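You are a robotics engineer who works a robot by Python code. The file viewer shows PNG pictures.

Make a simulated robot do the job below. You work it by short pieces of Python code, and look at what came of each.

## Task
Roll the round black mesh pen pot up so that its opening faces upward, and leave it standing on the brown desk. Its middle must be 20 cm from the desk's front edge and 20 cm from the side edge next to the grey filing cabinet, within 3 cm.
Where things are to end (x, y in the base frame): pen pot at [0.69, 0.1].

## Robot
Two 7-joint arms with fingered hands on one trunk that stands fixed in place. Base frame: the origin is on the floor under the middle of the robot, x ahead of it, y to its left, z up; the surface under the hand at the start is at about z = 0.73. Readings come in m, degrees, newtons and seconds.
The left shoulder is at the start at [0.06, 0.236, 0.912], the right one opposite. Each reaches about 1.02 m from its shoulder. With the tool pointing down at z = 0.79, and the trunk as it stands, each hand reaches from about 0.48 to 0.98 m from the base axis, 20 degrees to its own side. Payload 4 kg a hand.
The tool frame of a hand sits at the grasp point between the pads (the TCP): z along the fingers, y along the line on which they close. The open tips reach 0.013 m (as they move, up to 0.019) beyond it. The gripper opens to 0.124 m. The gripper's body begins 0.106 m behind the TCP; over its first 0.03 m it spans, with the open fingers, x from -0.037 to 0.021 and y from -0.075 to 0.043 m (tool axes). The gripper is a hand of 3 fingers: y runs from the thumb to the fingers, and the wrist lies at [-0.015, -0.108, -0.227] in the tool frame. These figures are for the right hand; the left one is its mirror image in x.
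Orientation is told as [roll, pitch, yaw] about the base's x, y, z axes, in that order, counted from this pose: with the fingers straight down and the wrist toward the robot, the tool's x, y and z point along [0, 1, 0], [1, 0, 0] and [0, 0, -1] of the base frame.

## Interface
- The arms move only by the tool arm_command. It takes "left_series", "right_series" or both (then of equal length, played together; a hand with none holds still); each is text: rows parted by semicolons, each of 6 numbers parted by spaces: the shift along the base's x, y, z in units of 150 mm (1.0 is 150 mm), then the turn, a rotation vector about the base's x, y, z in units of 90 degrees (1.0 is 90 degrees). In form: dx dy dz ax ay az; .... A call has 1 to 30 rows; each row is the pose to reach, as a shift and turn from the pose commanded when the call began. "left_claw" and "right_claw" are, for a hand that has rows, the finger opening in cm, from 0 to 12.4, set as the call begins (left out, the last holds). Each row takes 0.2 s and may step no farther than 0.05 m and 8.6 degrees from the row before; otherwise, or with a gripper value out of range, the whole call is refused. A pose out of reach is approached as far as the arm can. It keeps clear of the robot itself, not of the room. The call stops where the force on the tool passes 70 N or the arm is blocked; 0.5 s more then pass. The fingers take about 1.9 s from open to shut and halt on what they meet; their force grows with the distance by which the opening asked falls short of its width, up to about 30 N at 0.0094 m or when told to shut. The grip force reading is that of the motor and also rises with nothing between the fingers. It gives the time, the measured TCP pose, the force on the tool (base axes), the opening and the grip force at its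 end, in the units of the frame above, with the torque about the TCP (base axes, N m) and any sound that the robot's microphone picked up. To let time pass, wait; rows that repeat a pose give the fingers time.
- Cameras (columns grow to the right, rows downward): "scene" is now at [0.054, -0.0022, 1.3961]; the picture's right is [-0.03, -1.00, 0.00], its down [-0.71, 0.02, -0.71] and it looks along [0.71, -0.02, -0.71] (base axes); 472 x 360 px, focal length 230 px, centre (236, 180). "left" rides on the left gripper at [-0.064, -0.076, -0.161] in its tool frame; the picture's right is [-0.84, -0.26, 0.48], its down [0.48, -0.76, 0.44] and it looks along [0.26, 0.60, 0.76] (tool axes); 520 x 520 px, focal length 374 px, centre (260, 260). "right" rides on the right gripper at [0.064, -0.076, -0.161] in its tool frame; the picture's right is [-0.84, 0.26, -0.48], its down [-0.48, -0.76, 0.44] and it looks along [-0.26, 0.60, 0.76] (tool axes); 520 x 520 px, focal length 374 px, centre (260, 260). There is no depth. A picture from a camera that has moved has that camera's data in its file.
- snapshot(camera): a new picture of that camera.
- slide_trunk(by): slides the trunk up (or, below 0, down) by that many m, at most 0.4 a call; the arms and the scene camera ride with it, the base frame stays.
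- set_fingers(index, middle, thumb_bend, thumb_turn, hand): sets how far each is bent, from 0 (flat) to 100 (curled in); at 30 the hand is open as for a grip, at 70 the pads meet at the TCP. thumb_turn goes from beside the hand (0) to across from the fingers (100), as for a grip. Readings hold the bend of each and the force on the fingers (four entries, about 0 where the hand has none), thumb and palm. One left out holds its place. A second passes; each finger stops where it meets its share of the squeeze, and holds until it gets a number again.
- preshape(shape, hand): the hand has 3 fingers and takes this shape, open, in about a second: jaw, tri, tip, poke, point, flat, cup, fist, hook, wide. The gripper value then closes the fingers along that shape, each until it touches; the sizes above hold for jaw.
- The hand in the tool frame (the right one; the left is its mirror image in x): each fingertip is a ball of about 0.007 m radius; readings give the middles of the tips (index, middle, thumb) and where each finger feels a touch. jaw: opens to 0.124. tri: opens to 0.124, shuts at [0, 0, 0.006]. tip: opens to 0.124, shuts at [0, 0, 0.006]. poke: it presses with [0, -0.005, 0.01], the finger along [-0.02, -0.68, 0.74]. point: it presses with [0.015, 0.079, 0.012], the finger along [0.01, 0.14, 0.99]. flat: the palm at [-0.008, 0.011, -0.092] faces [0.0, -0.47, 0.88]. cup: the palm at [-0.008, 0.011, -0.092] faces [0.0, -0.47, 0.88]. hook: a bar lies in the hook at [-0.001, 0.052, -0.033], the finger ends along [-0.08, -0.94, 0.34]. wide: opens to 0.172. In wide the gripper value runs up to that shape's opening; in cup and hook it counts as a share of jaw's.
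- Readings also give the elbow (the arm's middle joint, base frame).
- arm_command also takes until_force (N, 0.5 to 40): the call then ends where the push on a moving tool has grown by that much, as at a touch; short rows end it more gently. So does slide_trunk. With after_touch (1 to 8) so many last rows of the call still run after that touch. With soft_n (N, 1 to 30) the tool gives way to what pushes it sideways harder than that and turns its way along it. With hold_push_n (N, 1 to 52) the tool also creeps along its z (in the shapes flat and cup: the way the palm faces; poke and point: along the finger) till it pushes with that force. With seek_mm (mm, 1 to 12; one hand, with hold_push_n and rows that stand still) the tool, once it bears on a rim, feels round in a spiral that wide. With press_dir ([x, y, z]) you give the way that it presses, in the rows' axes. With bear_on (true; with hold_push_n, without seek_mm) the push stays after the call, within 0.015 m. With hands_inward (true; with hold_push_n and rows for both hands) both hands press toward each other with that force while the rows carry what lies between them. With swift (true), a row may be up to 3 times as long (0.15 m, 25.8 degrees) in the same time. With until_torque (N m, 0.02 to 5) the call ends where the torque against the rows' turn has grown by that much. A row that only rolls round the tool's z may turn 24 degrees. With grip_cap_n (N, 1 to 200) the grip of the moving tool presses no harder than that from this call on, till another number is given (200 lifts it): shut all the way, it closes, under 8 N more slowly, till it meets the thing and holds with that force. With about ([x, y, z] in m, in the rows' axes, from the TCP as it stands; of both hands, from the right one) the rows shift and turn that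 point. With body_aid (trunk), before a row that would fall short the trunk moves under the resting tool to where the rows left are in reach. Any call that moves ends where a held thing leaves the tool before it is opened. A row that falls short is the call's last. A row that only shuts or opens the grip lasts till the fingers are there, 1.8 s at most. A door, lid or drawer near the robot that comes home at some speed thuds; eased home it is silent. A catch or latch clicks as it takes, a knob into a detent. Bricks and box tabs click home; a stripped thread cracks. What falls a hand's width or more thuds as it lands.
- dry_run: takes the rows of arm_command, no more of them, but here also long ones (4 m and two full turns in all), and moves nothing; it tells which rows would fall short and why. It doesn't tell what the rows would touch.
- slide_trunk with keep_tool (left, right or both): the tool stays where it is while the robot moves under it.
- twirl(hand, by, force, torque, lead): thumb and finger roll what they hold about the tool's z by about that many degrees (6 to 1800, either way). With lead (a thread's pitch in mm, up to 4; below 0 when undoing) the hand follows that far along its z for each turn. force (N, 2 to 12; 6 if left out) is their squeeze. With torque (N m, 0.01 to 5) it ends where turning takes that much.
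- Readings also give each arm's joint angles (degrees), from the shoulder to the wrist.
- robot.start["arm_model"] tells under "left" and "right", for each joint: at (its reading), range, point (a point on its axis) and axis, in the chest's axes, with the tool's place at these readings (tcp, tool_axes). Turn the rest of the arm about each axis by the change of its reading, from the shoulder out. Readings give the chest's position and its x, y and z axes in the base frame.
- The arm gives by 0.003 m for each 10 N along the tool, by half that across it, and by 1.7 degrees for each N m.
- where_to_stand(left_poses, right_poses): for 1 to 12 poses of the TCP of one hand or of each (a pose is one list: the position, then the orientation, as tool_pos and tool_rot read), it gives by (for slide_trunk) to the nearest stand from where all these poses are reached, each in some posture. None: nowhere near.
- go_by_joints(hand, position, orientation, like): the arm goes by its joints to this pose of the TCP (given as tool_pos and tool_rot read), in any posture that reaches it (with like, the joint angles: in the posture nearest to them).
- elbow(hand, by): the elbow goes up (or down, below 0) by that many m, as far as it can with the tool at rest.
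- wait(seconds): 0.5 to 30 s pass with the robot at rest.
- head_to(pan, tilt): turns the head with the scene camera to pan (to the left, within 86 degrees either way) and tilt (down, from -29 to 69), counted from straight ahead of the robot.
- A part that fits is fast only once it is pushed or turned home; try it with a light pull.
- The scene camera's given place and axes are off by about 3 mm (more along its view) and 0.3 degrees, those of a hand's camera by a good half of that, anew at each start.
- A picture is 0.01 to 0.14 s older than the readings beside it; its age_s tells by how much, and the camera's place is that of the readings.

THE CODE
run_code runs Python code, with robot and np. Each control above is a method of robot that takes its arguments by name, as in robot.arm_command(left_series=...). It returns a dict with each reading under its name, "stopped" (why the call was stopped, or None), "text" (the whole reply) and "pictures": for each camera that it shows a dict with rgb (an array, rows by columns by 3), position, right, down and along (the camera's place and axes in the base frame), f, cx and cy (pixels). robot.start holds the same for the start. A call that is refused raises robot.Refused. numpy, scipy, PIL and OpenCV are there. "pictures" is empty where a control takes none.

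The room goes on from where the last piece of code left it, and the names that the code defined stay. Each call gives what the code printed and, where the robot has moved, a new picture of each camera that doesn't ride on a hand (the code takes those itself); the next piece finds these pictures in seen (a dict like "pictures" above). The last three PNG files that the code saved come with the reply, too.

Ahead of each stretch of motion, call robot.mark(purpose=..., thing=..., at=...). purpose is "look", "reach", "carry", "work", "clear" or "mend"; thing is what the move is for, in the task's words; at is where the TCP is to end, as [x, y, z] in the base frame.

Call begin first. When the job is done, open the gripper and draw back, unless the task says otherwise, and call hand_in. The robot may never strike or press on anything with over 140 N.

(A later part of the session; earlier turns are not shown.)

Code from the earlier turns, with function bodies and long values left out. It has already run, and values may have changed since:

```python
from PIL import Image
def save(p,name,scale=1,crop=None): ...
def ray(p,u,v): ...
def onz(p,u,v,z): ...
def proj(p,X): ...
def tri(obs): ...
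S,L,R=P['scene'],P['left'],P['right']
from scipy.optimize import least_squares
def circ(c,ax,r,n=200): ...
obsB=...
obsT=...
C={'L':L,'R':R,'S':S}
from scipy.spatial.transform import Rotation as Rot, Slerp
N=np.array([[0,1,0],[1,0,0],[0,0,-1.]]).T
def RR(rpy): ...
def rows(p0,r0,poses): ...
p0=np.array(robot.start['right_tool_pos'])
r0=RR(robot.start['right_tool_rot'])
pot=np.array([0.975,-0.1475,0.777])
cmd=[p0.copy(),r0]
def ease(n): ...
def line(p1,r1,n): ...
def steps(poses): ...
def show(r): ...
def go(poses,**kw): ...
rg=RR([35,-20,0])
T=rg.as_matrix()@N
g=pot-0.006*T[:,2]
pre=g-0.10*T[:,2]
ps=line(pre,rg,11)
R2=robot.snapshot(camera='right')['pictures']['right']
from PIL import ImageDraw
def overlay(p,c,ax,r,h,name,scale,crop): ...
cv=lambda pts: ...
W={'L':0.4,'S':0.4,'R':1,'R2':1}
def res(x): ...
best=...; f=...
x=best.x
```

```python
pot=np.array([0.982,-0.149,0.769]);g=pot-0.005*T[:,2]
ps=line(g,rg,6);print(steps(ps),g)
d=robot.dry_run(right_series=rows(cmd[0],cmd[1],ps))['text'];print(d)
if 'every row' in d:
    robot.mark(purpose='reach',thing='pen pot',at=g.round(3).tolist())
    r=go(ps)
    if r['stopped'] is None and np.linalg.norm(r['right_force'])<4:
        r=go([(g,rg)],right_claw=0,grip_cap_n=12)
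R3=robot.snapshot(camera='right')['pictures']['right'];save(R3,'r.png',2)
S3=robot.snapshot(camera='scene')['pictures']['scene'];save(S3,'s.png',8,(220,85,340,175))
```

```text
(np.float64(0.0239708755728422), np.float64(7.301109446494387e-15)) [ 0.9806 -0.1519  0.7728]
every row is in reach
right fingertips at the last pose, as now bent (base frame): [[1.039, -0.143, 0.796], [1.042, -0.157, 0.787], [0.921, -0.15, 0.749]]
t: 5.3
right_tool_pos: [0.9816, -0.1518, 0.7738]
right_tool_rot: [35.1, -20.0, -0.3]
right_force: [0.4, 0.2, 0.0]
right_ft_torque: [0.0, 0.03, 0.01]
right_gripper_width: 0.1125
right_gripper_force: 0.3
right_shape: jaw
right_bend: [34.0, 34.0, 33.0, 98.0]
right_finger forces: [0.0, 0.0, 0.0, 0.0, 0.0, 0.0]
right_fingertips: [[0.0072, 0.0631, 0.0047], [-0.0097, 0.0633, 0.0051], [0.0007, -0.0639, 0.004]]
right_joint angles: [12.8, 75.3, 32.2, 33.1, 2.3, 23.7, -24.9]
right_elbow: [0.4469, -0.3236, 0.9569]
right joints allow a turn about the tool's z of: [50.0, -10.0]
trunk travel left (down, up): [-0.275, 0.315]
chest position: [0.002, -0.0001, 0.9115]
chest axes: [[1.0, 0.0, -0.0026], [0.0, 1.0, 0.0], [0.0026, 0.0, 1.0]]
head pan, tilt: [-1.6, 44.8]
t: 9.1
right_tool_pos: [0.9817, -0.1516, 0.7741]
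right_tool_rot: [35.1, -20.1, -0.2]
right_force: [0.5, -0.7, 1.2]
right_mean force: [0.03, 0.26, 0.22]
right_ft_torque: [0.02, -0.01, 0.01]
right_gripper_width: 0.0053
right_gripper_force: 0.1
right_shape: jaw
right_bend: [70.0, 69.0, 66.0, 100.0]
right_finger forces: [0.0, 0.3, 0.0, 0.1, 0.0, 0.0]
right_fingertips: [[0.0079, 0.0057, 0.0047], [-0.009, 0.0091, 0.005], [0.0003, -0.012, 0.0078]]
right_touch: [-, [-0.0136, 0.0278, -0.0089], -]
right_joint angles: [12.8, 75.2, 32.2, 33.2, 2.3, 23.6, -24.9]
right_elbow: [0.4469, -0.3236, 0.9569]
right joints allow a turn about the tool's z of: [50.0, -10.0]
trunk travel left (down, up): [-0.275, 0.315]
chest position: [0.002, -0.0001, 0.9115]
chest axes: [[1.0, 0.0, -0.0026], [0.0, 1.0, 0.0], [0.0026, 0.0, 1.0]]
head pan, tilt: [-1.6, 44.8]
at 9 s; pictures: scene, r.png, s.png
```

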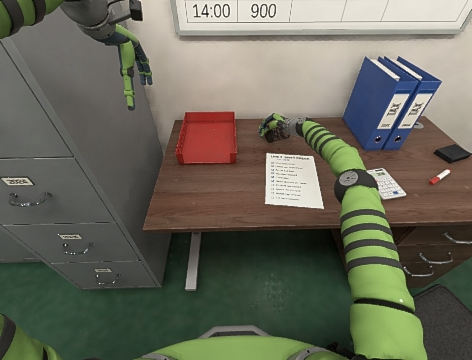

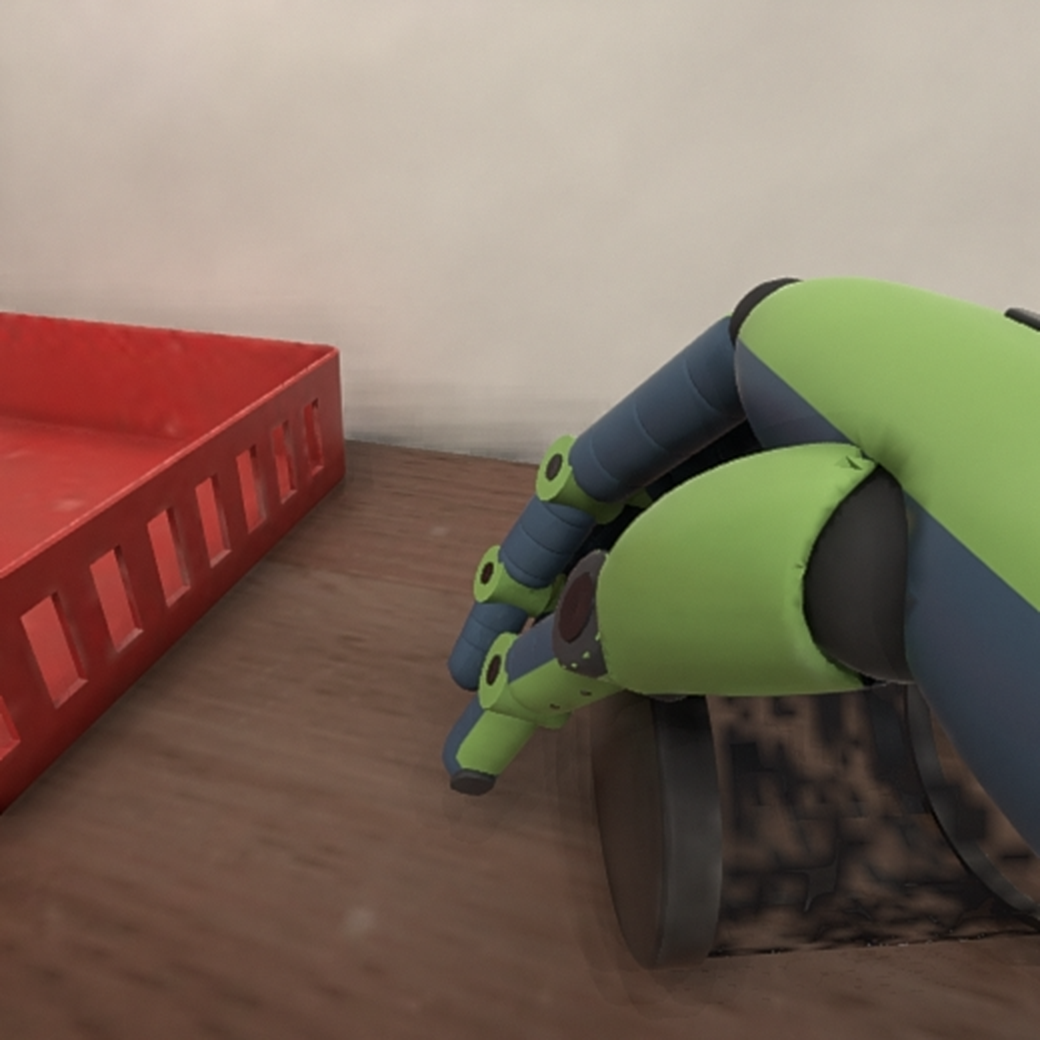

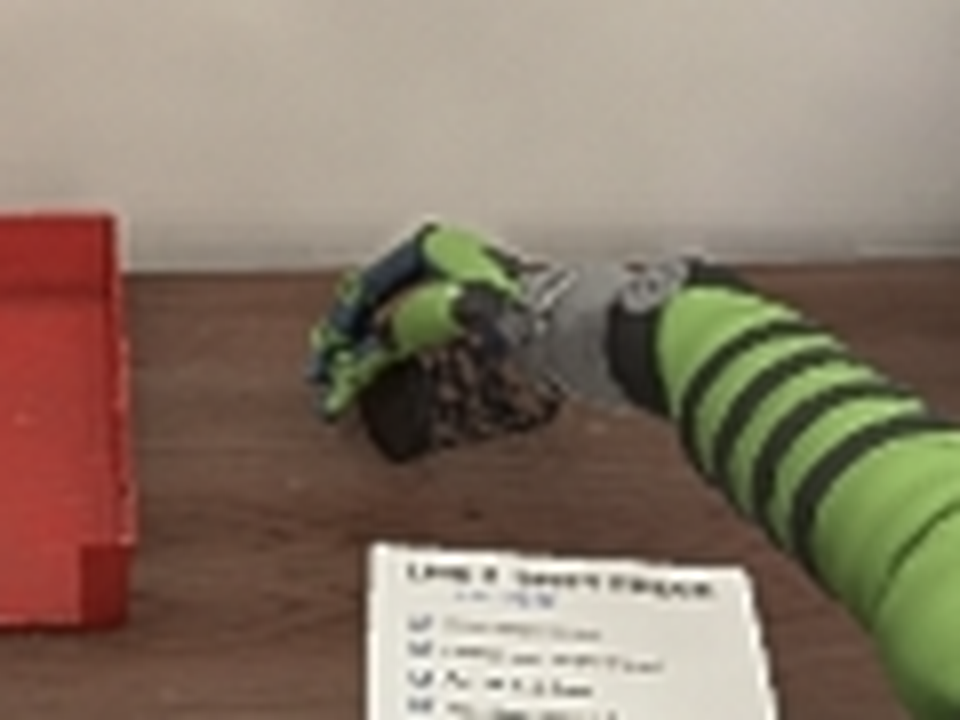

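```python
print(r['text'])
R3=robot.snapshot(camera='right')['pictures']['right'];L3=robot.snapshot(camera='left')['pictures']['left']
save(R3,'r.png',4,(260,300,520,520));save(L3,'l.png',5,(380,20,520,180))
# finger joints in the tool frame, from the hand camera
ct=dict(position=np.array([0.064,-0.076,-0.161]),right=np.array([-0.838,0.258,-0.481]),down=np.array([-0.483,-0.76,0.435]),along=np.array([-0.253,0.596,0.762]),f=373.6,cx=260,cy=260)
def onx(u,v,x):
    o,d=ray(ct,u/2,v/2);return (o+d*(x-o[0])/d[0]).round(4)
for n,(u,v,x_) in dict(o_tip=(530,495,.0072),o_dip=(549,427,.017),o_pip=(610,360,.019),o_mcp=(765,320,.016),c_tip=(468,668,.008),c_dip=(487,572,.017),c_pip=(554,468,.019),o_thip=(430,938,.011),o_thmcp=(545,805,.013),c_thtip=(468,765,0),c_thip=(494,668,.011),c_thmcp=(577,608,.013)).items():print(n,onx(u,v,x_))
```

```text
t: 9.1
left_tool_pos: [0.6049, 0.2155, 1.1498]
left_tool_rot: [0.1, 0.1, 0.1]
left_force: [-0.1, 0.6, -0.1]
left_mean force: [0.03, -0.07, 0.09]
left_ft_torque: [0.01, 0.01, 0.01]
left_gripper_width: 0.1236
left_gripper_force: 0.1
left_shape: jaw
left_bend: [30.0, 30.0, 30.0, 98.0]
left_finger forces: [0.1, 0.1, 0.0, 0.1, 0.1, 0.0]
left_fingertips: [[-0.0082, 0.0688, 0.0051], [0.0086, 0.0683, 0.0055], [0.0003, -0.0682, 0.0022]]
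left_joint angles: [-15.8, 7.9, 5.6, 81.0, -32.7, 63.5, 22.0]
left_elbow: [0.1499, 0.3446, 1.287]
right_tool_pos: [0.9817, -0.1516, 0.7741]
right_tool_rot: [35.1, -20.1, -0.2]
right_force: [0.5, -0.7, 1.2]
right_mean force: [0.03, 0.26, 0.22]
right_ft_torque: [0.02, -0.01, 0.01]
right_gripper_width: 0.0053
right_gripper_force: 0.1
right_shape: jaw
right_bend: [70.0, 69.0, 66.0, 100.0]
right_finger forces: [0.0, 0.3, 0.0, 0.1, 0.0, 0.0]
right_fingertips: [[0.0079, 0.0057, 0.0047], [-0.009, 0.0091, 0.005], [0.0003, -0.012, 0.0078]]
right_touch: [-, [-0.0136, 0.0278, -0.0089], -]
right_joint angles: [12.8, 75.2, 32.2, 33.2, 2.3, 23.6, -24.9]
right_elbow: [0.4469, -0.3236, 0.9569]
right joints allow a turn about the tool's z of: [50.0, -10.0]
trunk travel left (down, up): [-0.275, 0.315]
chest position: [0.002, -0.0001, 0.9115]
chest axes: [[1.0, 0.0, -0.0026], [0.0, 1.0, 0.0], [0.0026, 0.0, 1.0]]
head pan, tilt: [-1.6, 44.8]
o_tip [0.0072 0.0671 0.0087]
o_dip [ 0.017   0.0701 -0.0173]
o_pip [ 0.019   0.0659 -0.0513]
o_mcp [ 0.016   0.0305 -0.1022]
c_tip [0.008  0.0065 0.009 ]
c_dip [ 0.017   0.0241 -0.0078]
c_pip [ 0.019   0.0394 -0.037 ]
o_thip [ 0.011  -0.0585 -0.0275]
o_thmcp [ 0.013  -0.0415 -0.0611]
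c_thtip [ 0.     -0.0164  0.0091]
c_thip [ 0.011  -0.0036 -0.0175]
c_thmcp [ 0.013  -0.0042 -0.0551]
at 9 s; pictures: r.png, l.png
```

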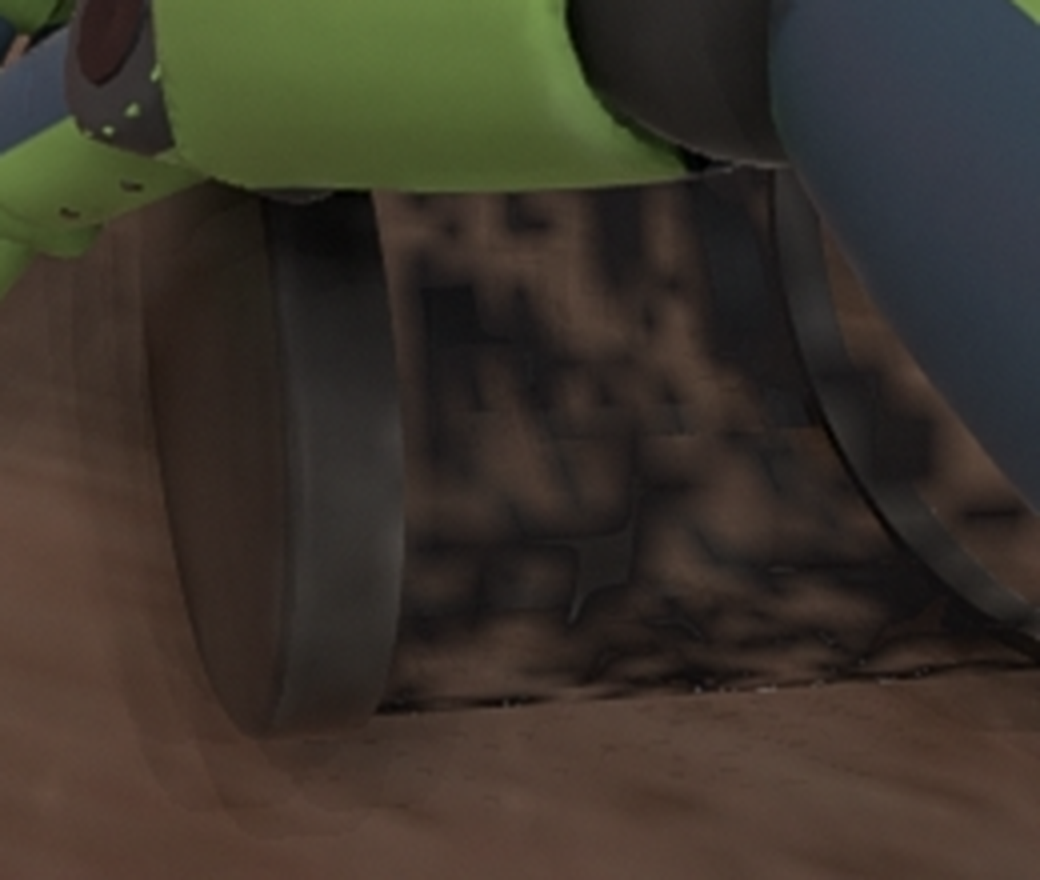

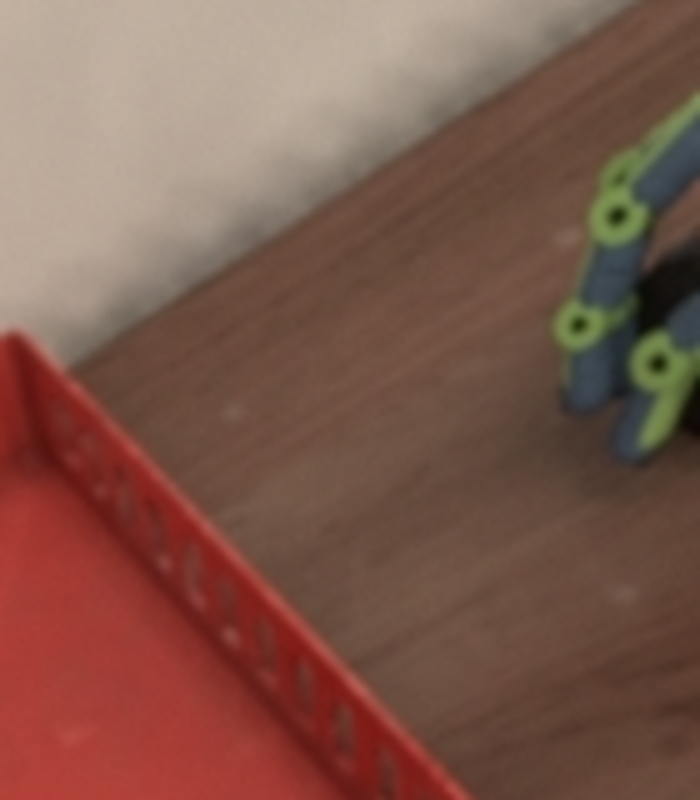

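```python
S3=robot.snapshot(camera='scene')['pictures']['scene']
C['R3']=R3;C['S3']=S3
cv=lambda pts:[(260+u/4,300+v/4) for u,v in pts]
oB={'R3':cv([(143,260),(150,380),(170,520),(200,645),(235,715),(262,735),(283,680),(296,520),(285,350),(265,215)])}
oT={'R3':cv([(806,190),(835,310),(880,420),(940,515),(1010,590)])}
side={'R3':cv([(400,714),(600,702),(800,688),(1000,672)])}
def res2(x,free=False):
    c=x[:3];el=x[4];ax=np.array([np.sin(x[3])*np.cos(el),-np.cos(x[3])*np.cos(el),np.sin(el)]);r=0.0415;h=0.100;o=[]
    for ob,s in((oB,-1),(oT,1)):
        for k,pts in ob.items():
            q=proj(C[k],circ(c+s*ax*h/2,ax,r if s<0 else r-0.002,4000))
            for p in pts:o.append(np.min(np.linalg.norm(q-p,axis=1)))
    for k,pts in side.items():
        for u,v in pts:
            oo,d=ray(C[k],u,v);n=np.cross(d,ax);n/=np.linalg.norm(n);o.append((abs((c-oo)@n)-0.0405)*2000)
    return o
for y0 in (-0.2,-0.22):
  for a0 in (0.3,0.5):
    f2=least_squares(res2,[0.99,y0,0.768,a0,0.01],x_scale=[1,1,1,10,10],diff_step=1e-4);print(f2.x,f2.cost)
x=f2.x;ax=np.array([np.sin(x[3])*np.cos(x[4]),-np.cos(x[3])*np.cos(x[4]),np.sin(x[4])])
overlay(R3,x[:3],ax,0.0415,0.1,'o.png',3,(200,220,520,520))
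overlay(S3,x[:3],ax,0.0415,0.1,'o2.png',12,(245,100,315,160))
```

```text
[ 1.0236 -0.2318  0.7086  0.0904  0.4023] 112.51941342251192
[ 1.0333 -0.23    0.6887  0.3827 -0.086 ] 361.1906226289535
[ 0.9891 -0.2287  0.7689  0.3517  0.0042] 5.811311112890765
[ 0.9891 -0.2287  0.7689  0.3516  0.0039] 5.813793013401075
at 9 s; pictures: o.png, o2.png
```

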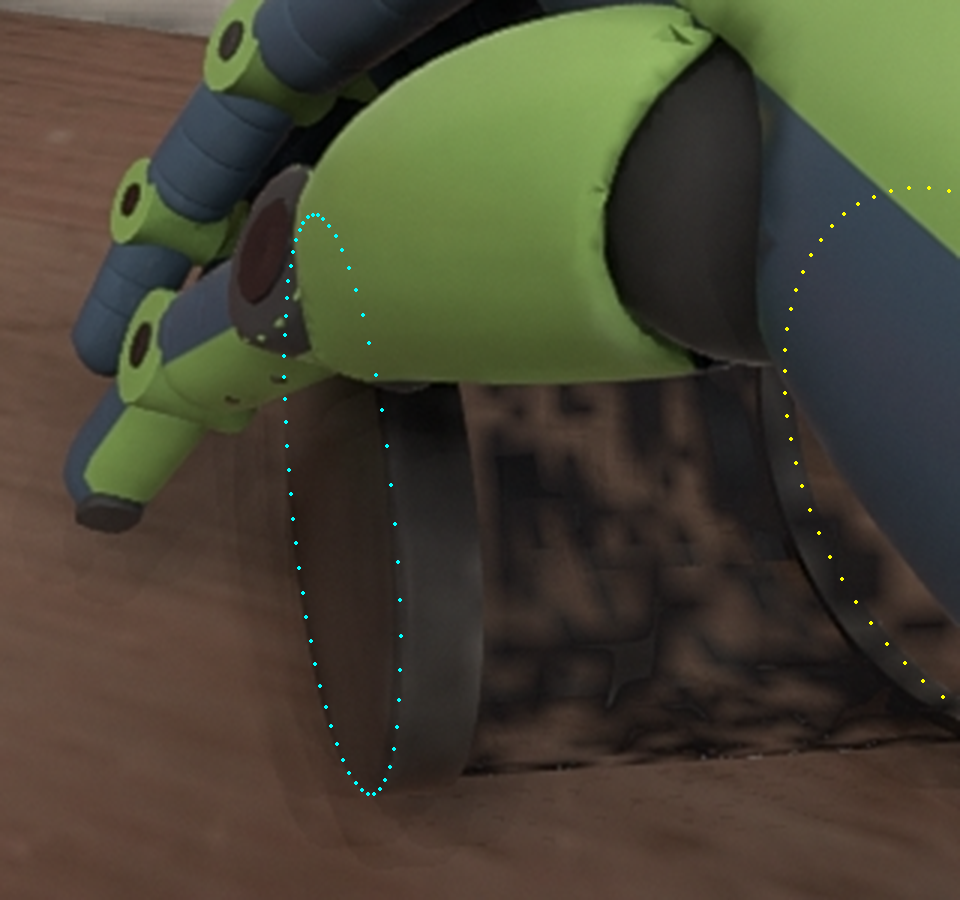

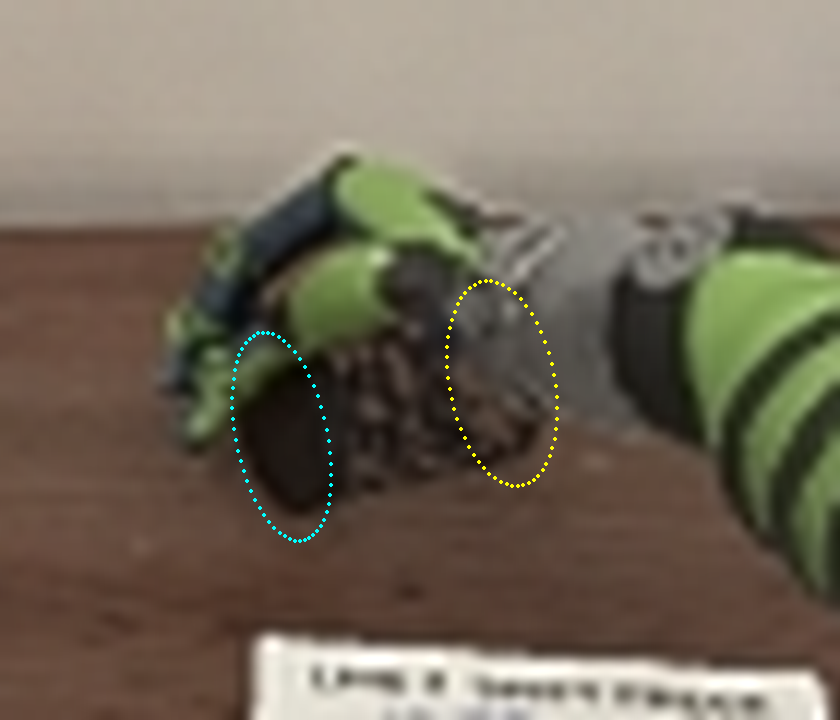

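```python
Tm=RR(r['right_tool_rot']).as_matrix()@N;pm=np.array(r['right_tool_pos'])
for n,a,b in [('dip',(487,572),(578,324)),('pip',(554,468),(617,215)),('thip',(494,668),(658,362)),('itip',(468,668),(588,392)),('ttip',(466,765),(633,445))]:
    X,e=tri([(R3,a[0]/2,a[1]/2),(L3,380+b[0]/5,20+b[1]/5)]);print(n,(X-pm)@Tm,e)
save(S,'s.png',9,(90,0,170,120));save(S,'s2.png',9,(285,10,365,125))
overlay(R3,x[:3],ax,0.0415,0.1,'o.png',2,(0,0,520,520))
```

```text
dip [ 0.018   0.0225 -0.0093] [array([ 0.5, -1. ]), array([0.1, 0.3])]
pip [ 0.0201  0.037  -0.0384] [array([-0.1,  0.1]), array([ 0. , -0.1])]
thip [ 0.0109 -0.0032 -0.016 ] [array([ 0.7, -2. ]), array([0.2, 0.5])]
itip [0.0094 0.0061 0.0064] [array([ 1.4, -3.9]), array([0.5, 1.2])]
ttip [ 0.0006 -0.0148  0.0108] [array([ 1.2, -5.3]), array([0.8, 1.3])]
at 9 s; pictures: s.png, s2.png, o.png
```

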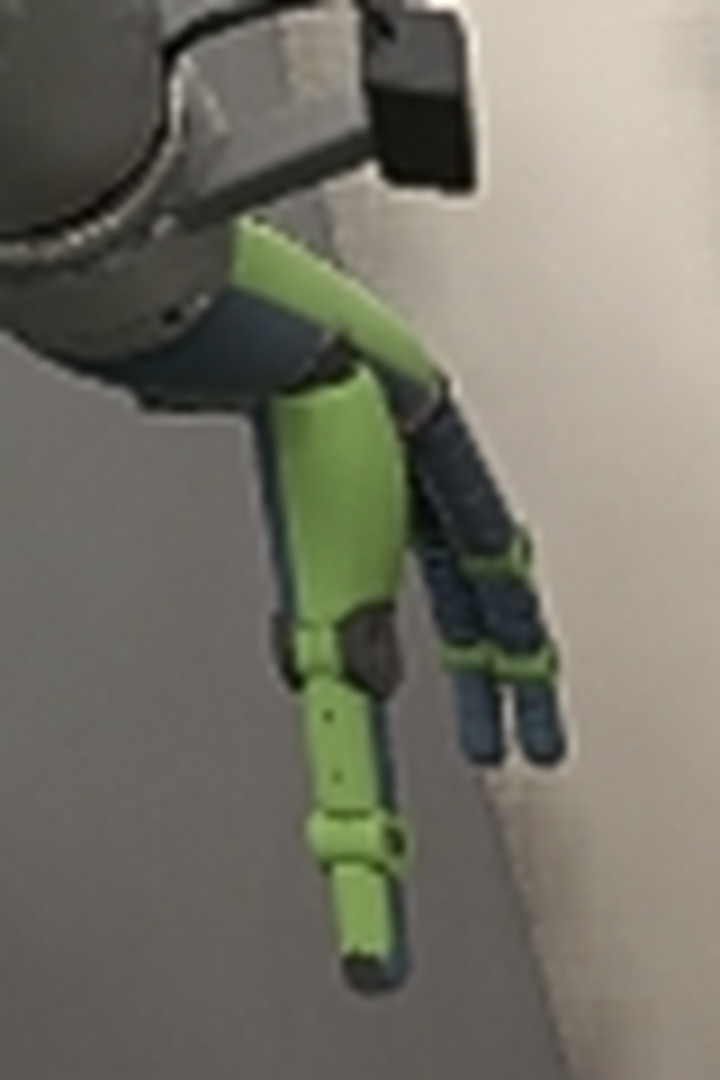

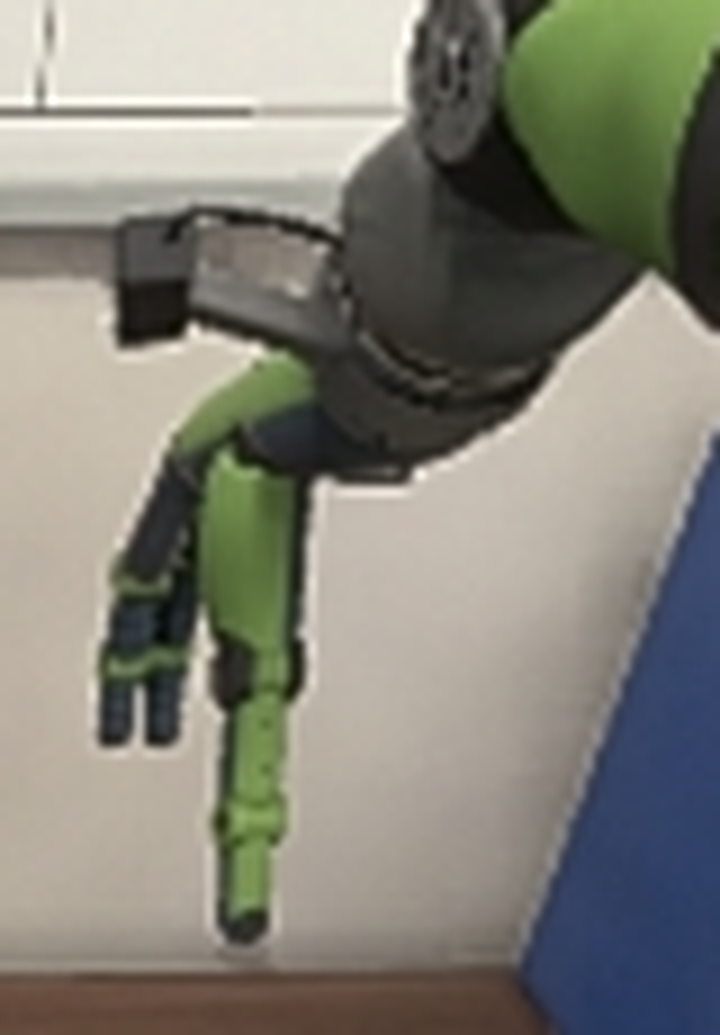

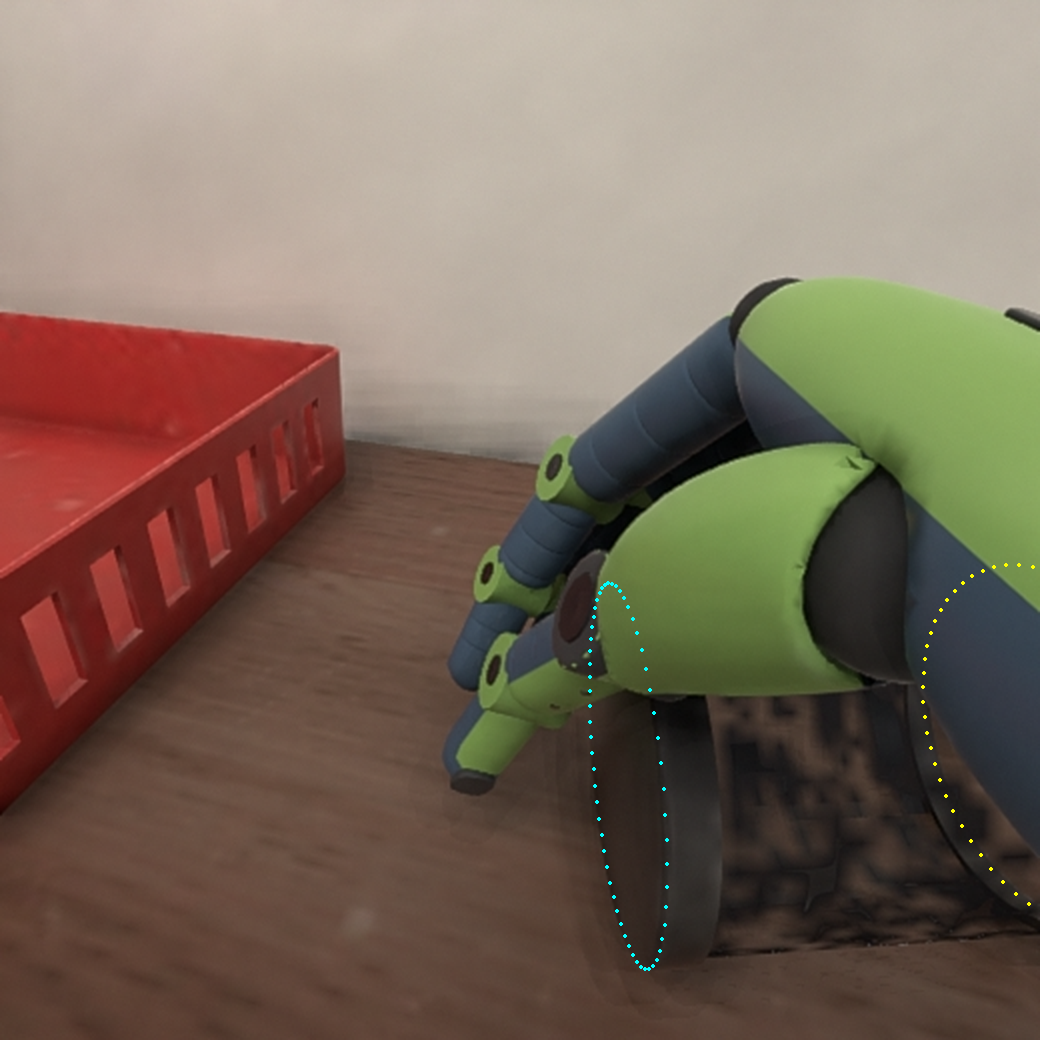

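```python
pot=np.array([0.989,-0.2287,0.7685]);a=np.array([np.sin(0.352),-np.cos(0.352),0])
for th,ph,yw in [(12,-25,16),(10,-25,16),(10,-22,16),(8,-22,17),(5,-22,18),(12,-28,16),(15,-28,15),(10,-25,12),(0,-20,20)]:
    rg=RR([th,ph,yw]);T=rg.as_matrix()@N
    g=pot+0.010*a-0.001*T[:,2]
    w=g+T@[-0.015,-0.108,-0.227]
    poses=[(cmd[0]+[-0.01,0.0,0.05],cmd[1]),(g-0.07*T[:,2],rg),(g,rg)]
    d=robot.dry_run(right_series=rows(cmd[0],cmd[1],poses))
    print(th,ph,yw,np.linalg.norm(w-[0.06,-0.236,0.912]).round(3),'thumb z',(g+T@[0,-0.057,0.007])[2].round(4),d['text'].split('\n')[0][:200])
```

```text
12 -25 16 0.775 thumb z 0.7391 every row is in reach
10 -25 16 0.771 thumb z 0.7391 every row is in reach
10 -22 16 0.779 thumb z 0.7417 right hand would fall short: row 3 (row 3: the arm is stretched; short by 0.012 m and 0.0 degrees; no clear posture reaches the last pose from here; it does with the tool turned by [-12.0, -25.0, -11.
8 -22 17 0.777 thumb z 0.7416 right hand would fall short: row 3 (row 3: the arm is stretched; short by 0.006 m and 0.0 degrees; no clear posture reaches the last pose from here; it does with the tool turned by [-12.0, -25.0, -11.
5 -22 18 0.773 thumb z 0.7416 every row is in reach
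12 -28 16 0.768 thumb z 0.7366 every row is in reach
15 -28 15 0.771 thumb z 0.7366 every row is in reach
10 -25 12 0.762 thumb z 0.7391 every row is in reach
0 -20 20 0.774 thumb z 0.7434 every row is in reach
at 9 s; pictures: scene
```

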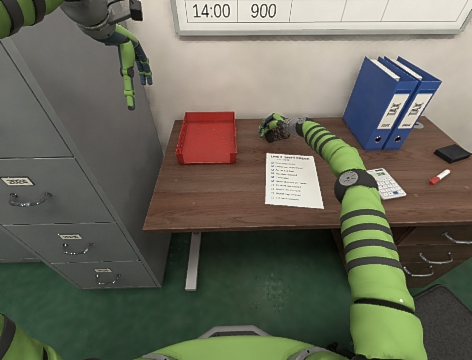

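```python
def bez(ctrl,r1,n,rs=None):
    from math import comb
    pts=[cmd[0]]+[np.array(c,float) for c in ctrl];m=len(pts)-1
    t=np.linspace(0,1,400);B=sum(np.outer(comb(m,i)*t**i*(1-t)**(m-i),pts[i]) for i in range(m+1))
    sl_=np.r_[0,np.cumsum(np.linalg.norm(np.diff(B,axis=0),axis=1))];sl_/=sl_[-1]
    sl=Slerp([0,1],Rot.concatenate([cmd[1],r1]));out=[]
    for k in ease(n):
        k=min(k,1.0);out.append((np.array([np.interp(k,sl_,B[:,j]) for j in range(3)]),sl(rs(k) if rs else k)))
    return out
rg=RR([10,-25,14]);T=rg.as_matrix()@N
g=pot+0.010*a-0.001*T[:,2];pre=g-0.075*T[:,2]
ps=bez([[0.975,-0.13,0.84],[0.96,-0.2,0.87],pre],rg,9);print(steps(ps),g,pre)
d=robot.dry_run(right_series=rows(cmd[0],cmd[1],ps))['text'];print(d)
if 'every row' in d:
    robot.mark(purpose='mend',thing='pen pot',at=pre.round(3).tolist())
    r=go(ps,right_claw=10.8)
R4=robot.snapshot(camera='right')['pictures']['right']
overlay(R4,pot,a,0.0415,0.1,'o.png',2,(0,0,520,520))
S4=robot.snapshot(camera='scene')['pictures']['scene'];overlay(S4,pot,a,0.0415,0.1,'o2.png',10,(240,80,330,160))
```

```text
(np.float64(0.025437458584120574), np.float64(3.6386356872202503)) [ 0.9921 -0.2384  0.7694] [ 0.9649 -0.2585  0.8363]
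every row is in reach
right fingertips at the last pose, as now bent (base frame): [[0.969, -0.249, 0.837], [0.977, -0.264, 0.835], [0.957, -0.26, 0.825]]
t: 11.4
right_tool_pos: [0.9641, -0.2591, 0.8376]
right_tool_rot: [10.2, -25.0, 13.8]
right_force: [-0.7, 0.1, 0.0]
right_ft_torque: [0.01, 0.0, 0.0]
right_gripper_width: 0.1082
right_gripper_force: 0.0
right_shape: jaw
right_bend: [35.0, 35.0, 35.0, 98.0]
right_finger forces: [0.0, 0.0, 0.0, 0.1, 0.0, 0.0]
right_fingertips: [[0.0069, 0.0605, 0.0052], [-0.0092, 0.0604, 0.0048], [0.0002, -0.0618, 0.0041]]
right_joint angles: [16.4, 62.2, 27.9, 42.8, -5.4, 23.9, -34.8]
right_elbow: [0.4167, -0.3694, 1.028]
right joints allow a turn about the tool's z of: [80.0, -20.0]
trunk travel left (down, up): [-0.275, 0.315]
chest position: [0.0019, -0.0004, 0.9115]
chest axes: [[1.0, 0.0, -0.0025], [0.0, 1.0, 0.0003], [0.0025, -0.0003, 1.0]]
head pan, tilt: [-1.6, 44.8]
at 11 s; pictures: scene, o.png, o2.png
```

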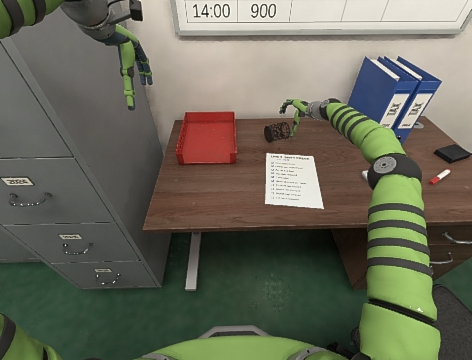

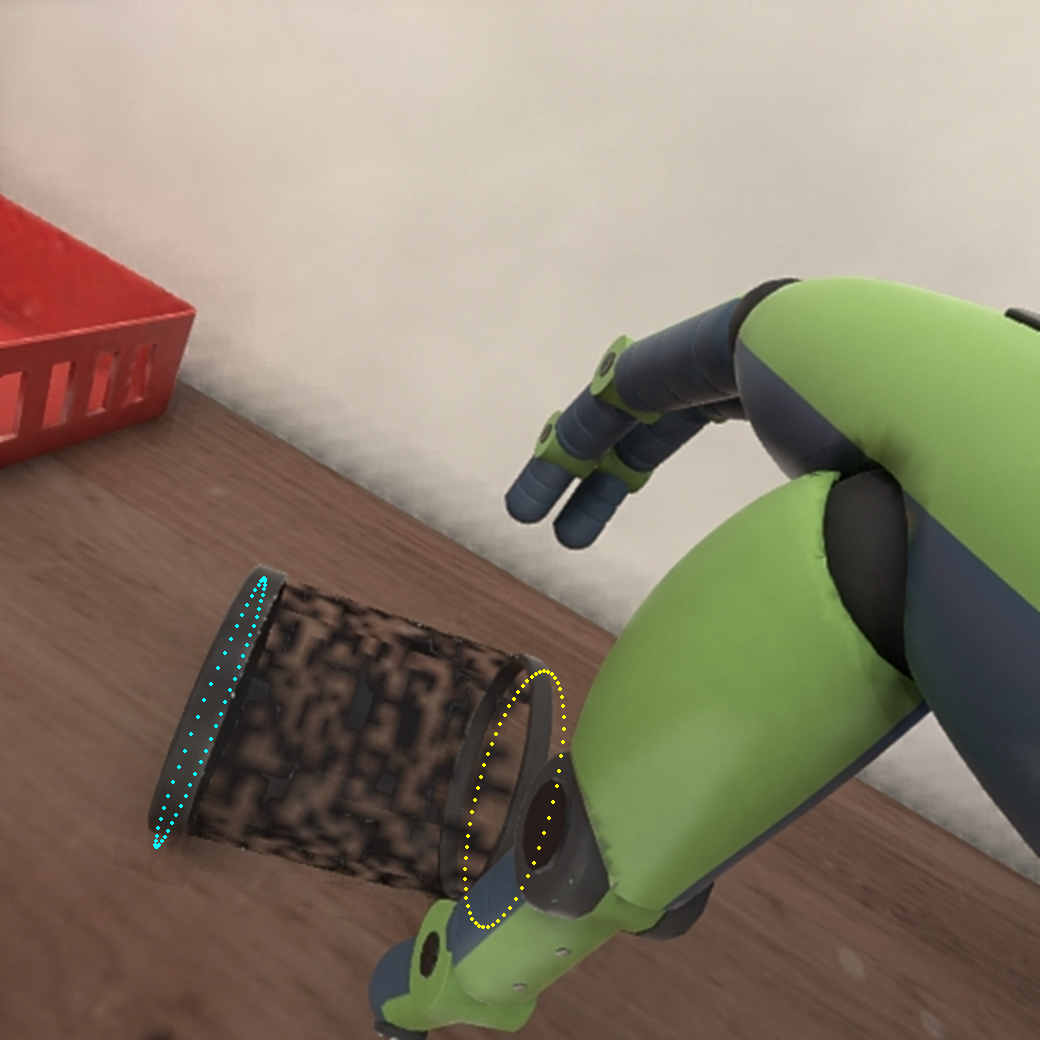

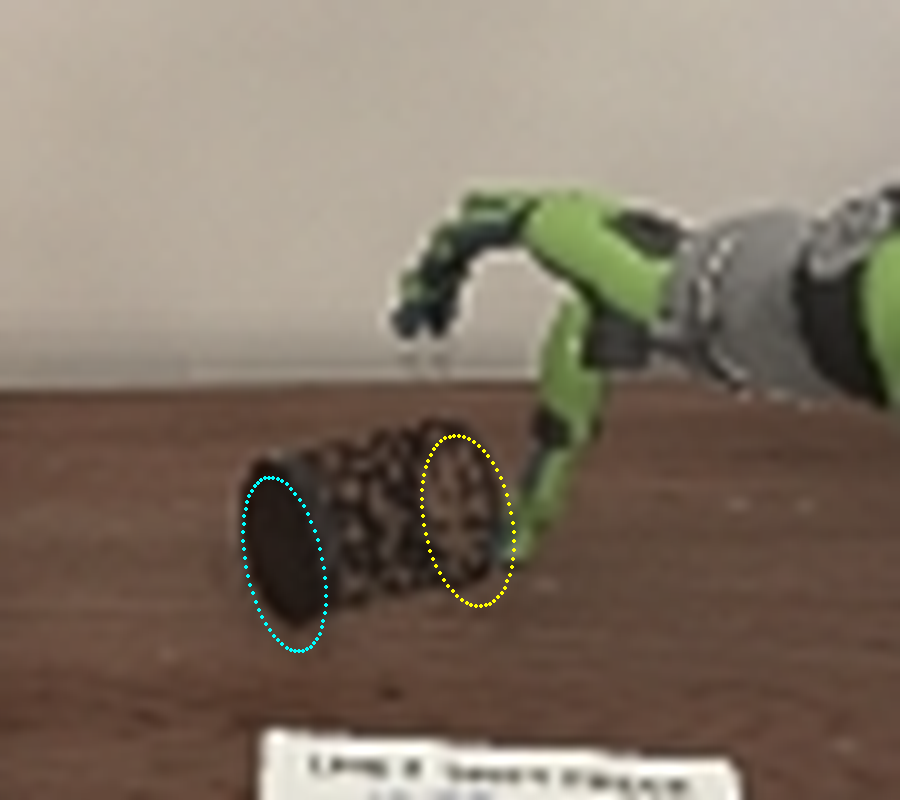

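```python
save(R4,'r.png',5,(65,270,295,470))
for tp in r['right_fingertips']:
    Tm=RR(r['right_tool_rot']).as_matrix()@N
    print(proj(R4,np.array(r['right_tool_pos'])+Tm@tp)*2)
save(R4,'r2.png',8,(230,200,330,290))
print(R4['age_s'],R4['position'])
```

```text
[535.1709 511.1782]
[579.7913 536.4734]
[417.9718 977.8414]
0.027 [ 0.8179 -0.2577  0.9603]
at 11 s; pictures: r.png, r2.png
```

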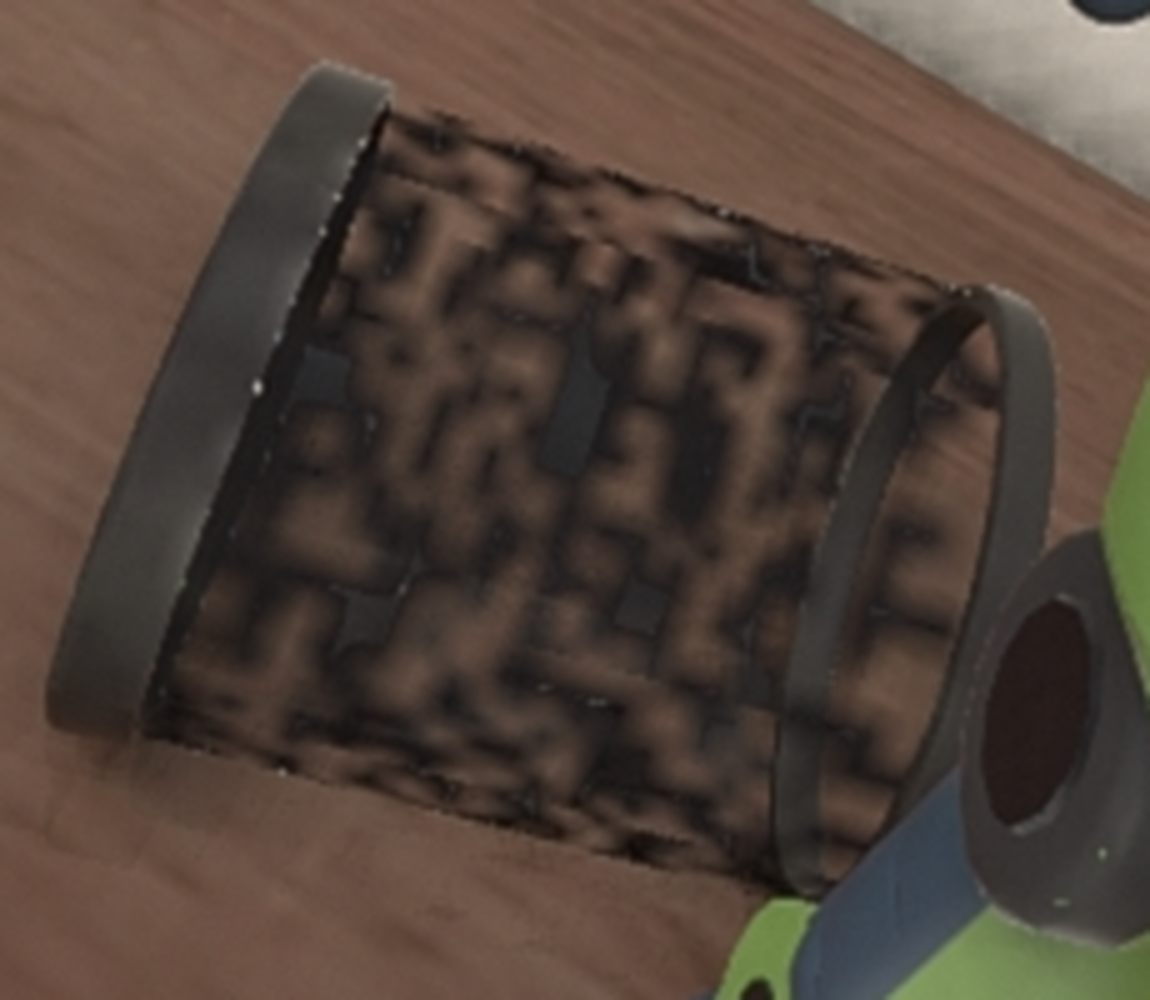

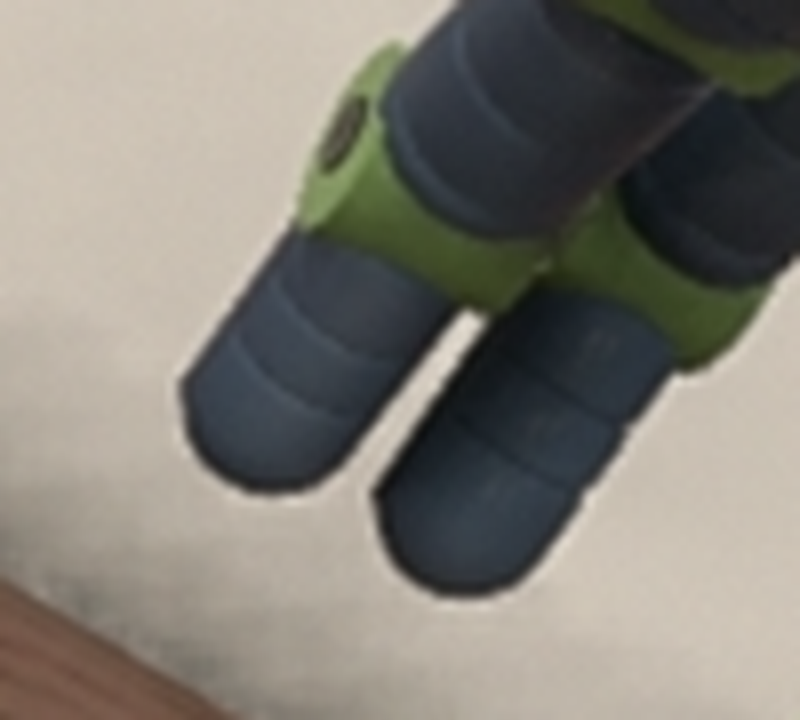

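```python
C['R4']=R4;C['S4']=S4
cv4=lambda pts:[(65+u/5,270+v/5) for u,v in pts]
oB4=cv4([(318,64),(275,120),(215,240),(160,370),(105,505),(65,620),(46,695)])
oT4=cv4([(1010,291),(1040,320),(1056,390),(1050,500),(940,368),(885,470),(845,590),(822,720),(822,830)])
side4=cv4([(420,113),(660,187),(900,268),(180,744),(450,808),(700,868)])
def adj(p,e):
    q=dict(p);M=np.stack([p['right'],p['down'],p['along']],1)
    q['position']=p['position']+M@e[:3];M2=M@Rot.from_rotvec(e[3:]).as_matrix()
    q['right'],q['down'],q['along']=M2.T;return q
def cdist(p,c,ax,r_,pts):
    q=proj(p,circ(c,ax,r_,241));A=q[:-1];B=q[1:]-A;o=[]
    for pt in pts:
        t=np.clip(((pt-A)*B).sum(1)/((B*B).sum(1)+1e-12),0,1);D=A+B*t[:,None]-pt;n=np.linalg.norm(D,axis=1);i=n.argmin()
        o.append(n[i]*np.sign(B[i,0]*D[i,1]-B[i,1]*D[i,0]))
    return o
def sdist(p,c,ax,r_,pts):
    o=[]
    for u,v in pts:
        oo,d=ray(p,u,v);n=np.cross(d,ax);n/=np.linalg.norm(n);o.append((abs((c-oo)@n)-r_)*374/np.linalg.norm(c-oo))
    return o
spots=[[('R',105+230/8,150+651/8),('R2',80+305/5,300+802/5),('L',420+681/8,50+714/8),('R3',357/2,920/2)],
 [('R',105+400/8,150+5/8),('R2',80+535/5,300+32/5),('R3',438/2,531/2),('R4',216/2,491/2),('L',420+590/8,50+143/8)][:4],
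 [('R',278/2,551/2),('S',800/3,459/3)],[('R',510/2,710/2),('S',941/3,468/3)]]
tray=[('R',285/2,185/2),('R2',294/2,465/2),('R3',336/2,347/2),('R4',195/2,309/2),('L',767/2,173/2),('S',704/3,337/3)]
def allres(x):
    eR,eL,eS=x[:6],x[6:12],x[12:18];zt,r_,h=x[18:21]
    cam={k:adj(v,{'R':eR,'L':eL,'S':eS}[k[0]]) for k,v in C.items()}
    o=list(eR/[.0017,.0017,.003,.003,.003,.003])+list(eL/[.0017,.0017,.003,.003,.003,.003])+list(eS/[.003,.003,.005,.005,.005,.005])
    def P_(i):
        xx,yy,ya=x[i:i+3];return np.array([xx,yy,zt+r_]),np.array([np.sin(ya),-np.cos(ya),0])
    c,ax=P_(21)
    for k,pts in obsB.items():o+=cdist(cam[k],c-ax*h/2,ax,r_,pts)
    o+=cdist(cam['R2'],c+ax*h/2,ax,r_,obsT['R2'][:3])+cdist(cam['R'],c+ax*h/2,ax,r_,obsT['R'])
    c,ax=P_(24)
    o+=cdist(cam['R3'],c-ax*h/2,ax,r_,oB['R3'])+sdist(cam['R3'],c,ax,r_-0.001,side['R3'])
    c,ax=P_(27)
    o+=cdist(cam['R4'],c-ax*h/2,ax,r_,oB4)+cdist(cam['R4'],c+ax*h/2,ax,r_,oT4[:4])+sdist(cam['R4'],c,ax,r_-0.001,side4)
    for i,sp in enumerate(spots):
        for k,u,v in sp:o+=list(proj(cam[k],[x[30+2*i],x[31+2*i],zt])-[u,v])
    for k,u,v in tray:o+=list(proj(cam[k],x[38:41])-[u,v])
    return np.array(o)
x0=np.r_[np.zeros(18),0.728,0.0415,0.098,0.982,-0.149,0.008,0.989,-0.2287,0.35,0.992,-0.226,0.35,0.948,-0.122,1.12,-0.077,0.89,-0.16,0.86,-0.37,1.15,-0.02,0.795]
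fb=least_squares(allres,x0,loss='soft_l1',x_scale=0.01);xb=fb.x
print('R',xb[:6],'\nL',xb[6:12],'\nS',xb[12:18],'\nzt,r,h',xb[18:21],'\npot1',xb[21:24],'\npot3',xb[24:27],'\npot4',xb[27:30],fb.cost);print(np.round(fb.fun,1))
eR,eL,eS=xb[:6],xb[6:12],xb[12:18]
c4=np.r_[xb[27:29],xb[18]+xb[19]];a4=np.array([np.sin(xb[29]),-np.cos(xb[29]),0])
overlay(adj(R4,eR),c4,a4,xb[19],xb[20],'o.png',4,(65,270,295,470));overlay(adj(S4,eS),c4,a4,xb[19],xb[20],'o2.png',10,(240,80,330,160))
for tp in r['right_fingertips']:print(proj(adj(R4,eR),np.array(r['right_tool_pos'])+Tm@tp))
```

```text
R [-0.0004  0.0018  0.0037 -0.0044  0.001   0.0013] 
L [ 0.0002  0.0009  0.0001 -0.0012  0.0004  0.0019] 
S [-0.0002  0.0019 -0.0005 -0.0072 -0.0008  0.0015] 
zt,r,h [0.727  0.0407 0.0986] 
pot1 [ 0.9799 -0.1509  0.007 ] 
pot3 [ 0.9876 -0.2277  0.3458] 
pot4 [ 0.9914 -0.2247  0.3523] 18.37068279276026
[-0.2  1.1  1.2 -1.5  0.3  0.4  0.1  0.5  0.  -0.4  0.1  0.6 -0.1  0.6
 -0.1 -1.4 -0.2  0.3 -0.  -0.1 -0.1  0.  -0.4  0.2 -0.1  0.5  0.2 -0.4
  0.4 -0.2 -0.4 -0.4 -0.6 -0.3  0.2 -0.2 -0.1 -0.4 -0.1  0.8  0.4  0.4
 -0.1  0.1  0.  -0.3 -0.5  0.3 -0.2  0.1 -0.5 -0.1 -0.1  0.9 -0.1  0.4
  0.3 -0.1 -1.7  0.  -0.1  0.5 -0.  -0.8 -0.3  0.2  0.4  0.2 -0.4  0.2
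 -0.   0.2 -0.3 -0.4 -0.3  0.9 -0.1  0.5  0.5 -1.  -0.1 -0.5  0.2 -0.3
 -0.6 -0.  -0.2 -2.2  1.5  0.8  0.8  0.8 -1.3 -0.4 -0.7 -1.8  0.8  0.3
 -0.5  0.9  0.8  0.1 -0.1 -0.   0.6 -0.  -0.2  0.3  1.  -0.5 -0.8 -1.8
  1.   0.3 -0.3  0.5  0.7  0.3 -0.8 -0.2 -0.7]
[267.9566 250.7682]
[290.6293 263.6454]
[208.7206 487.7983]
at 11 s; pictures: o.png, o2.png
```

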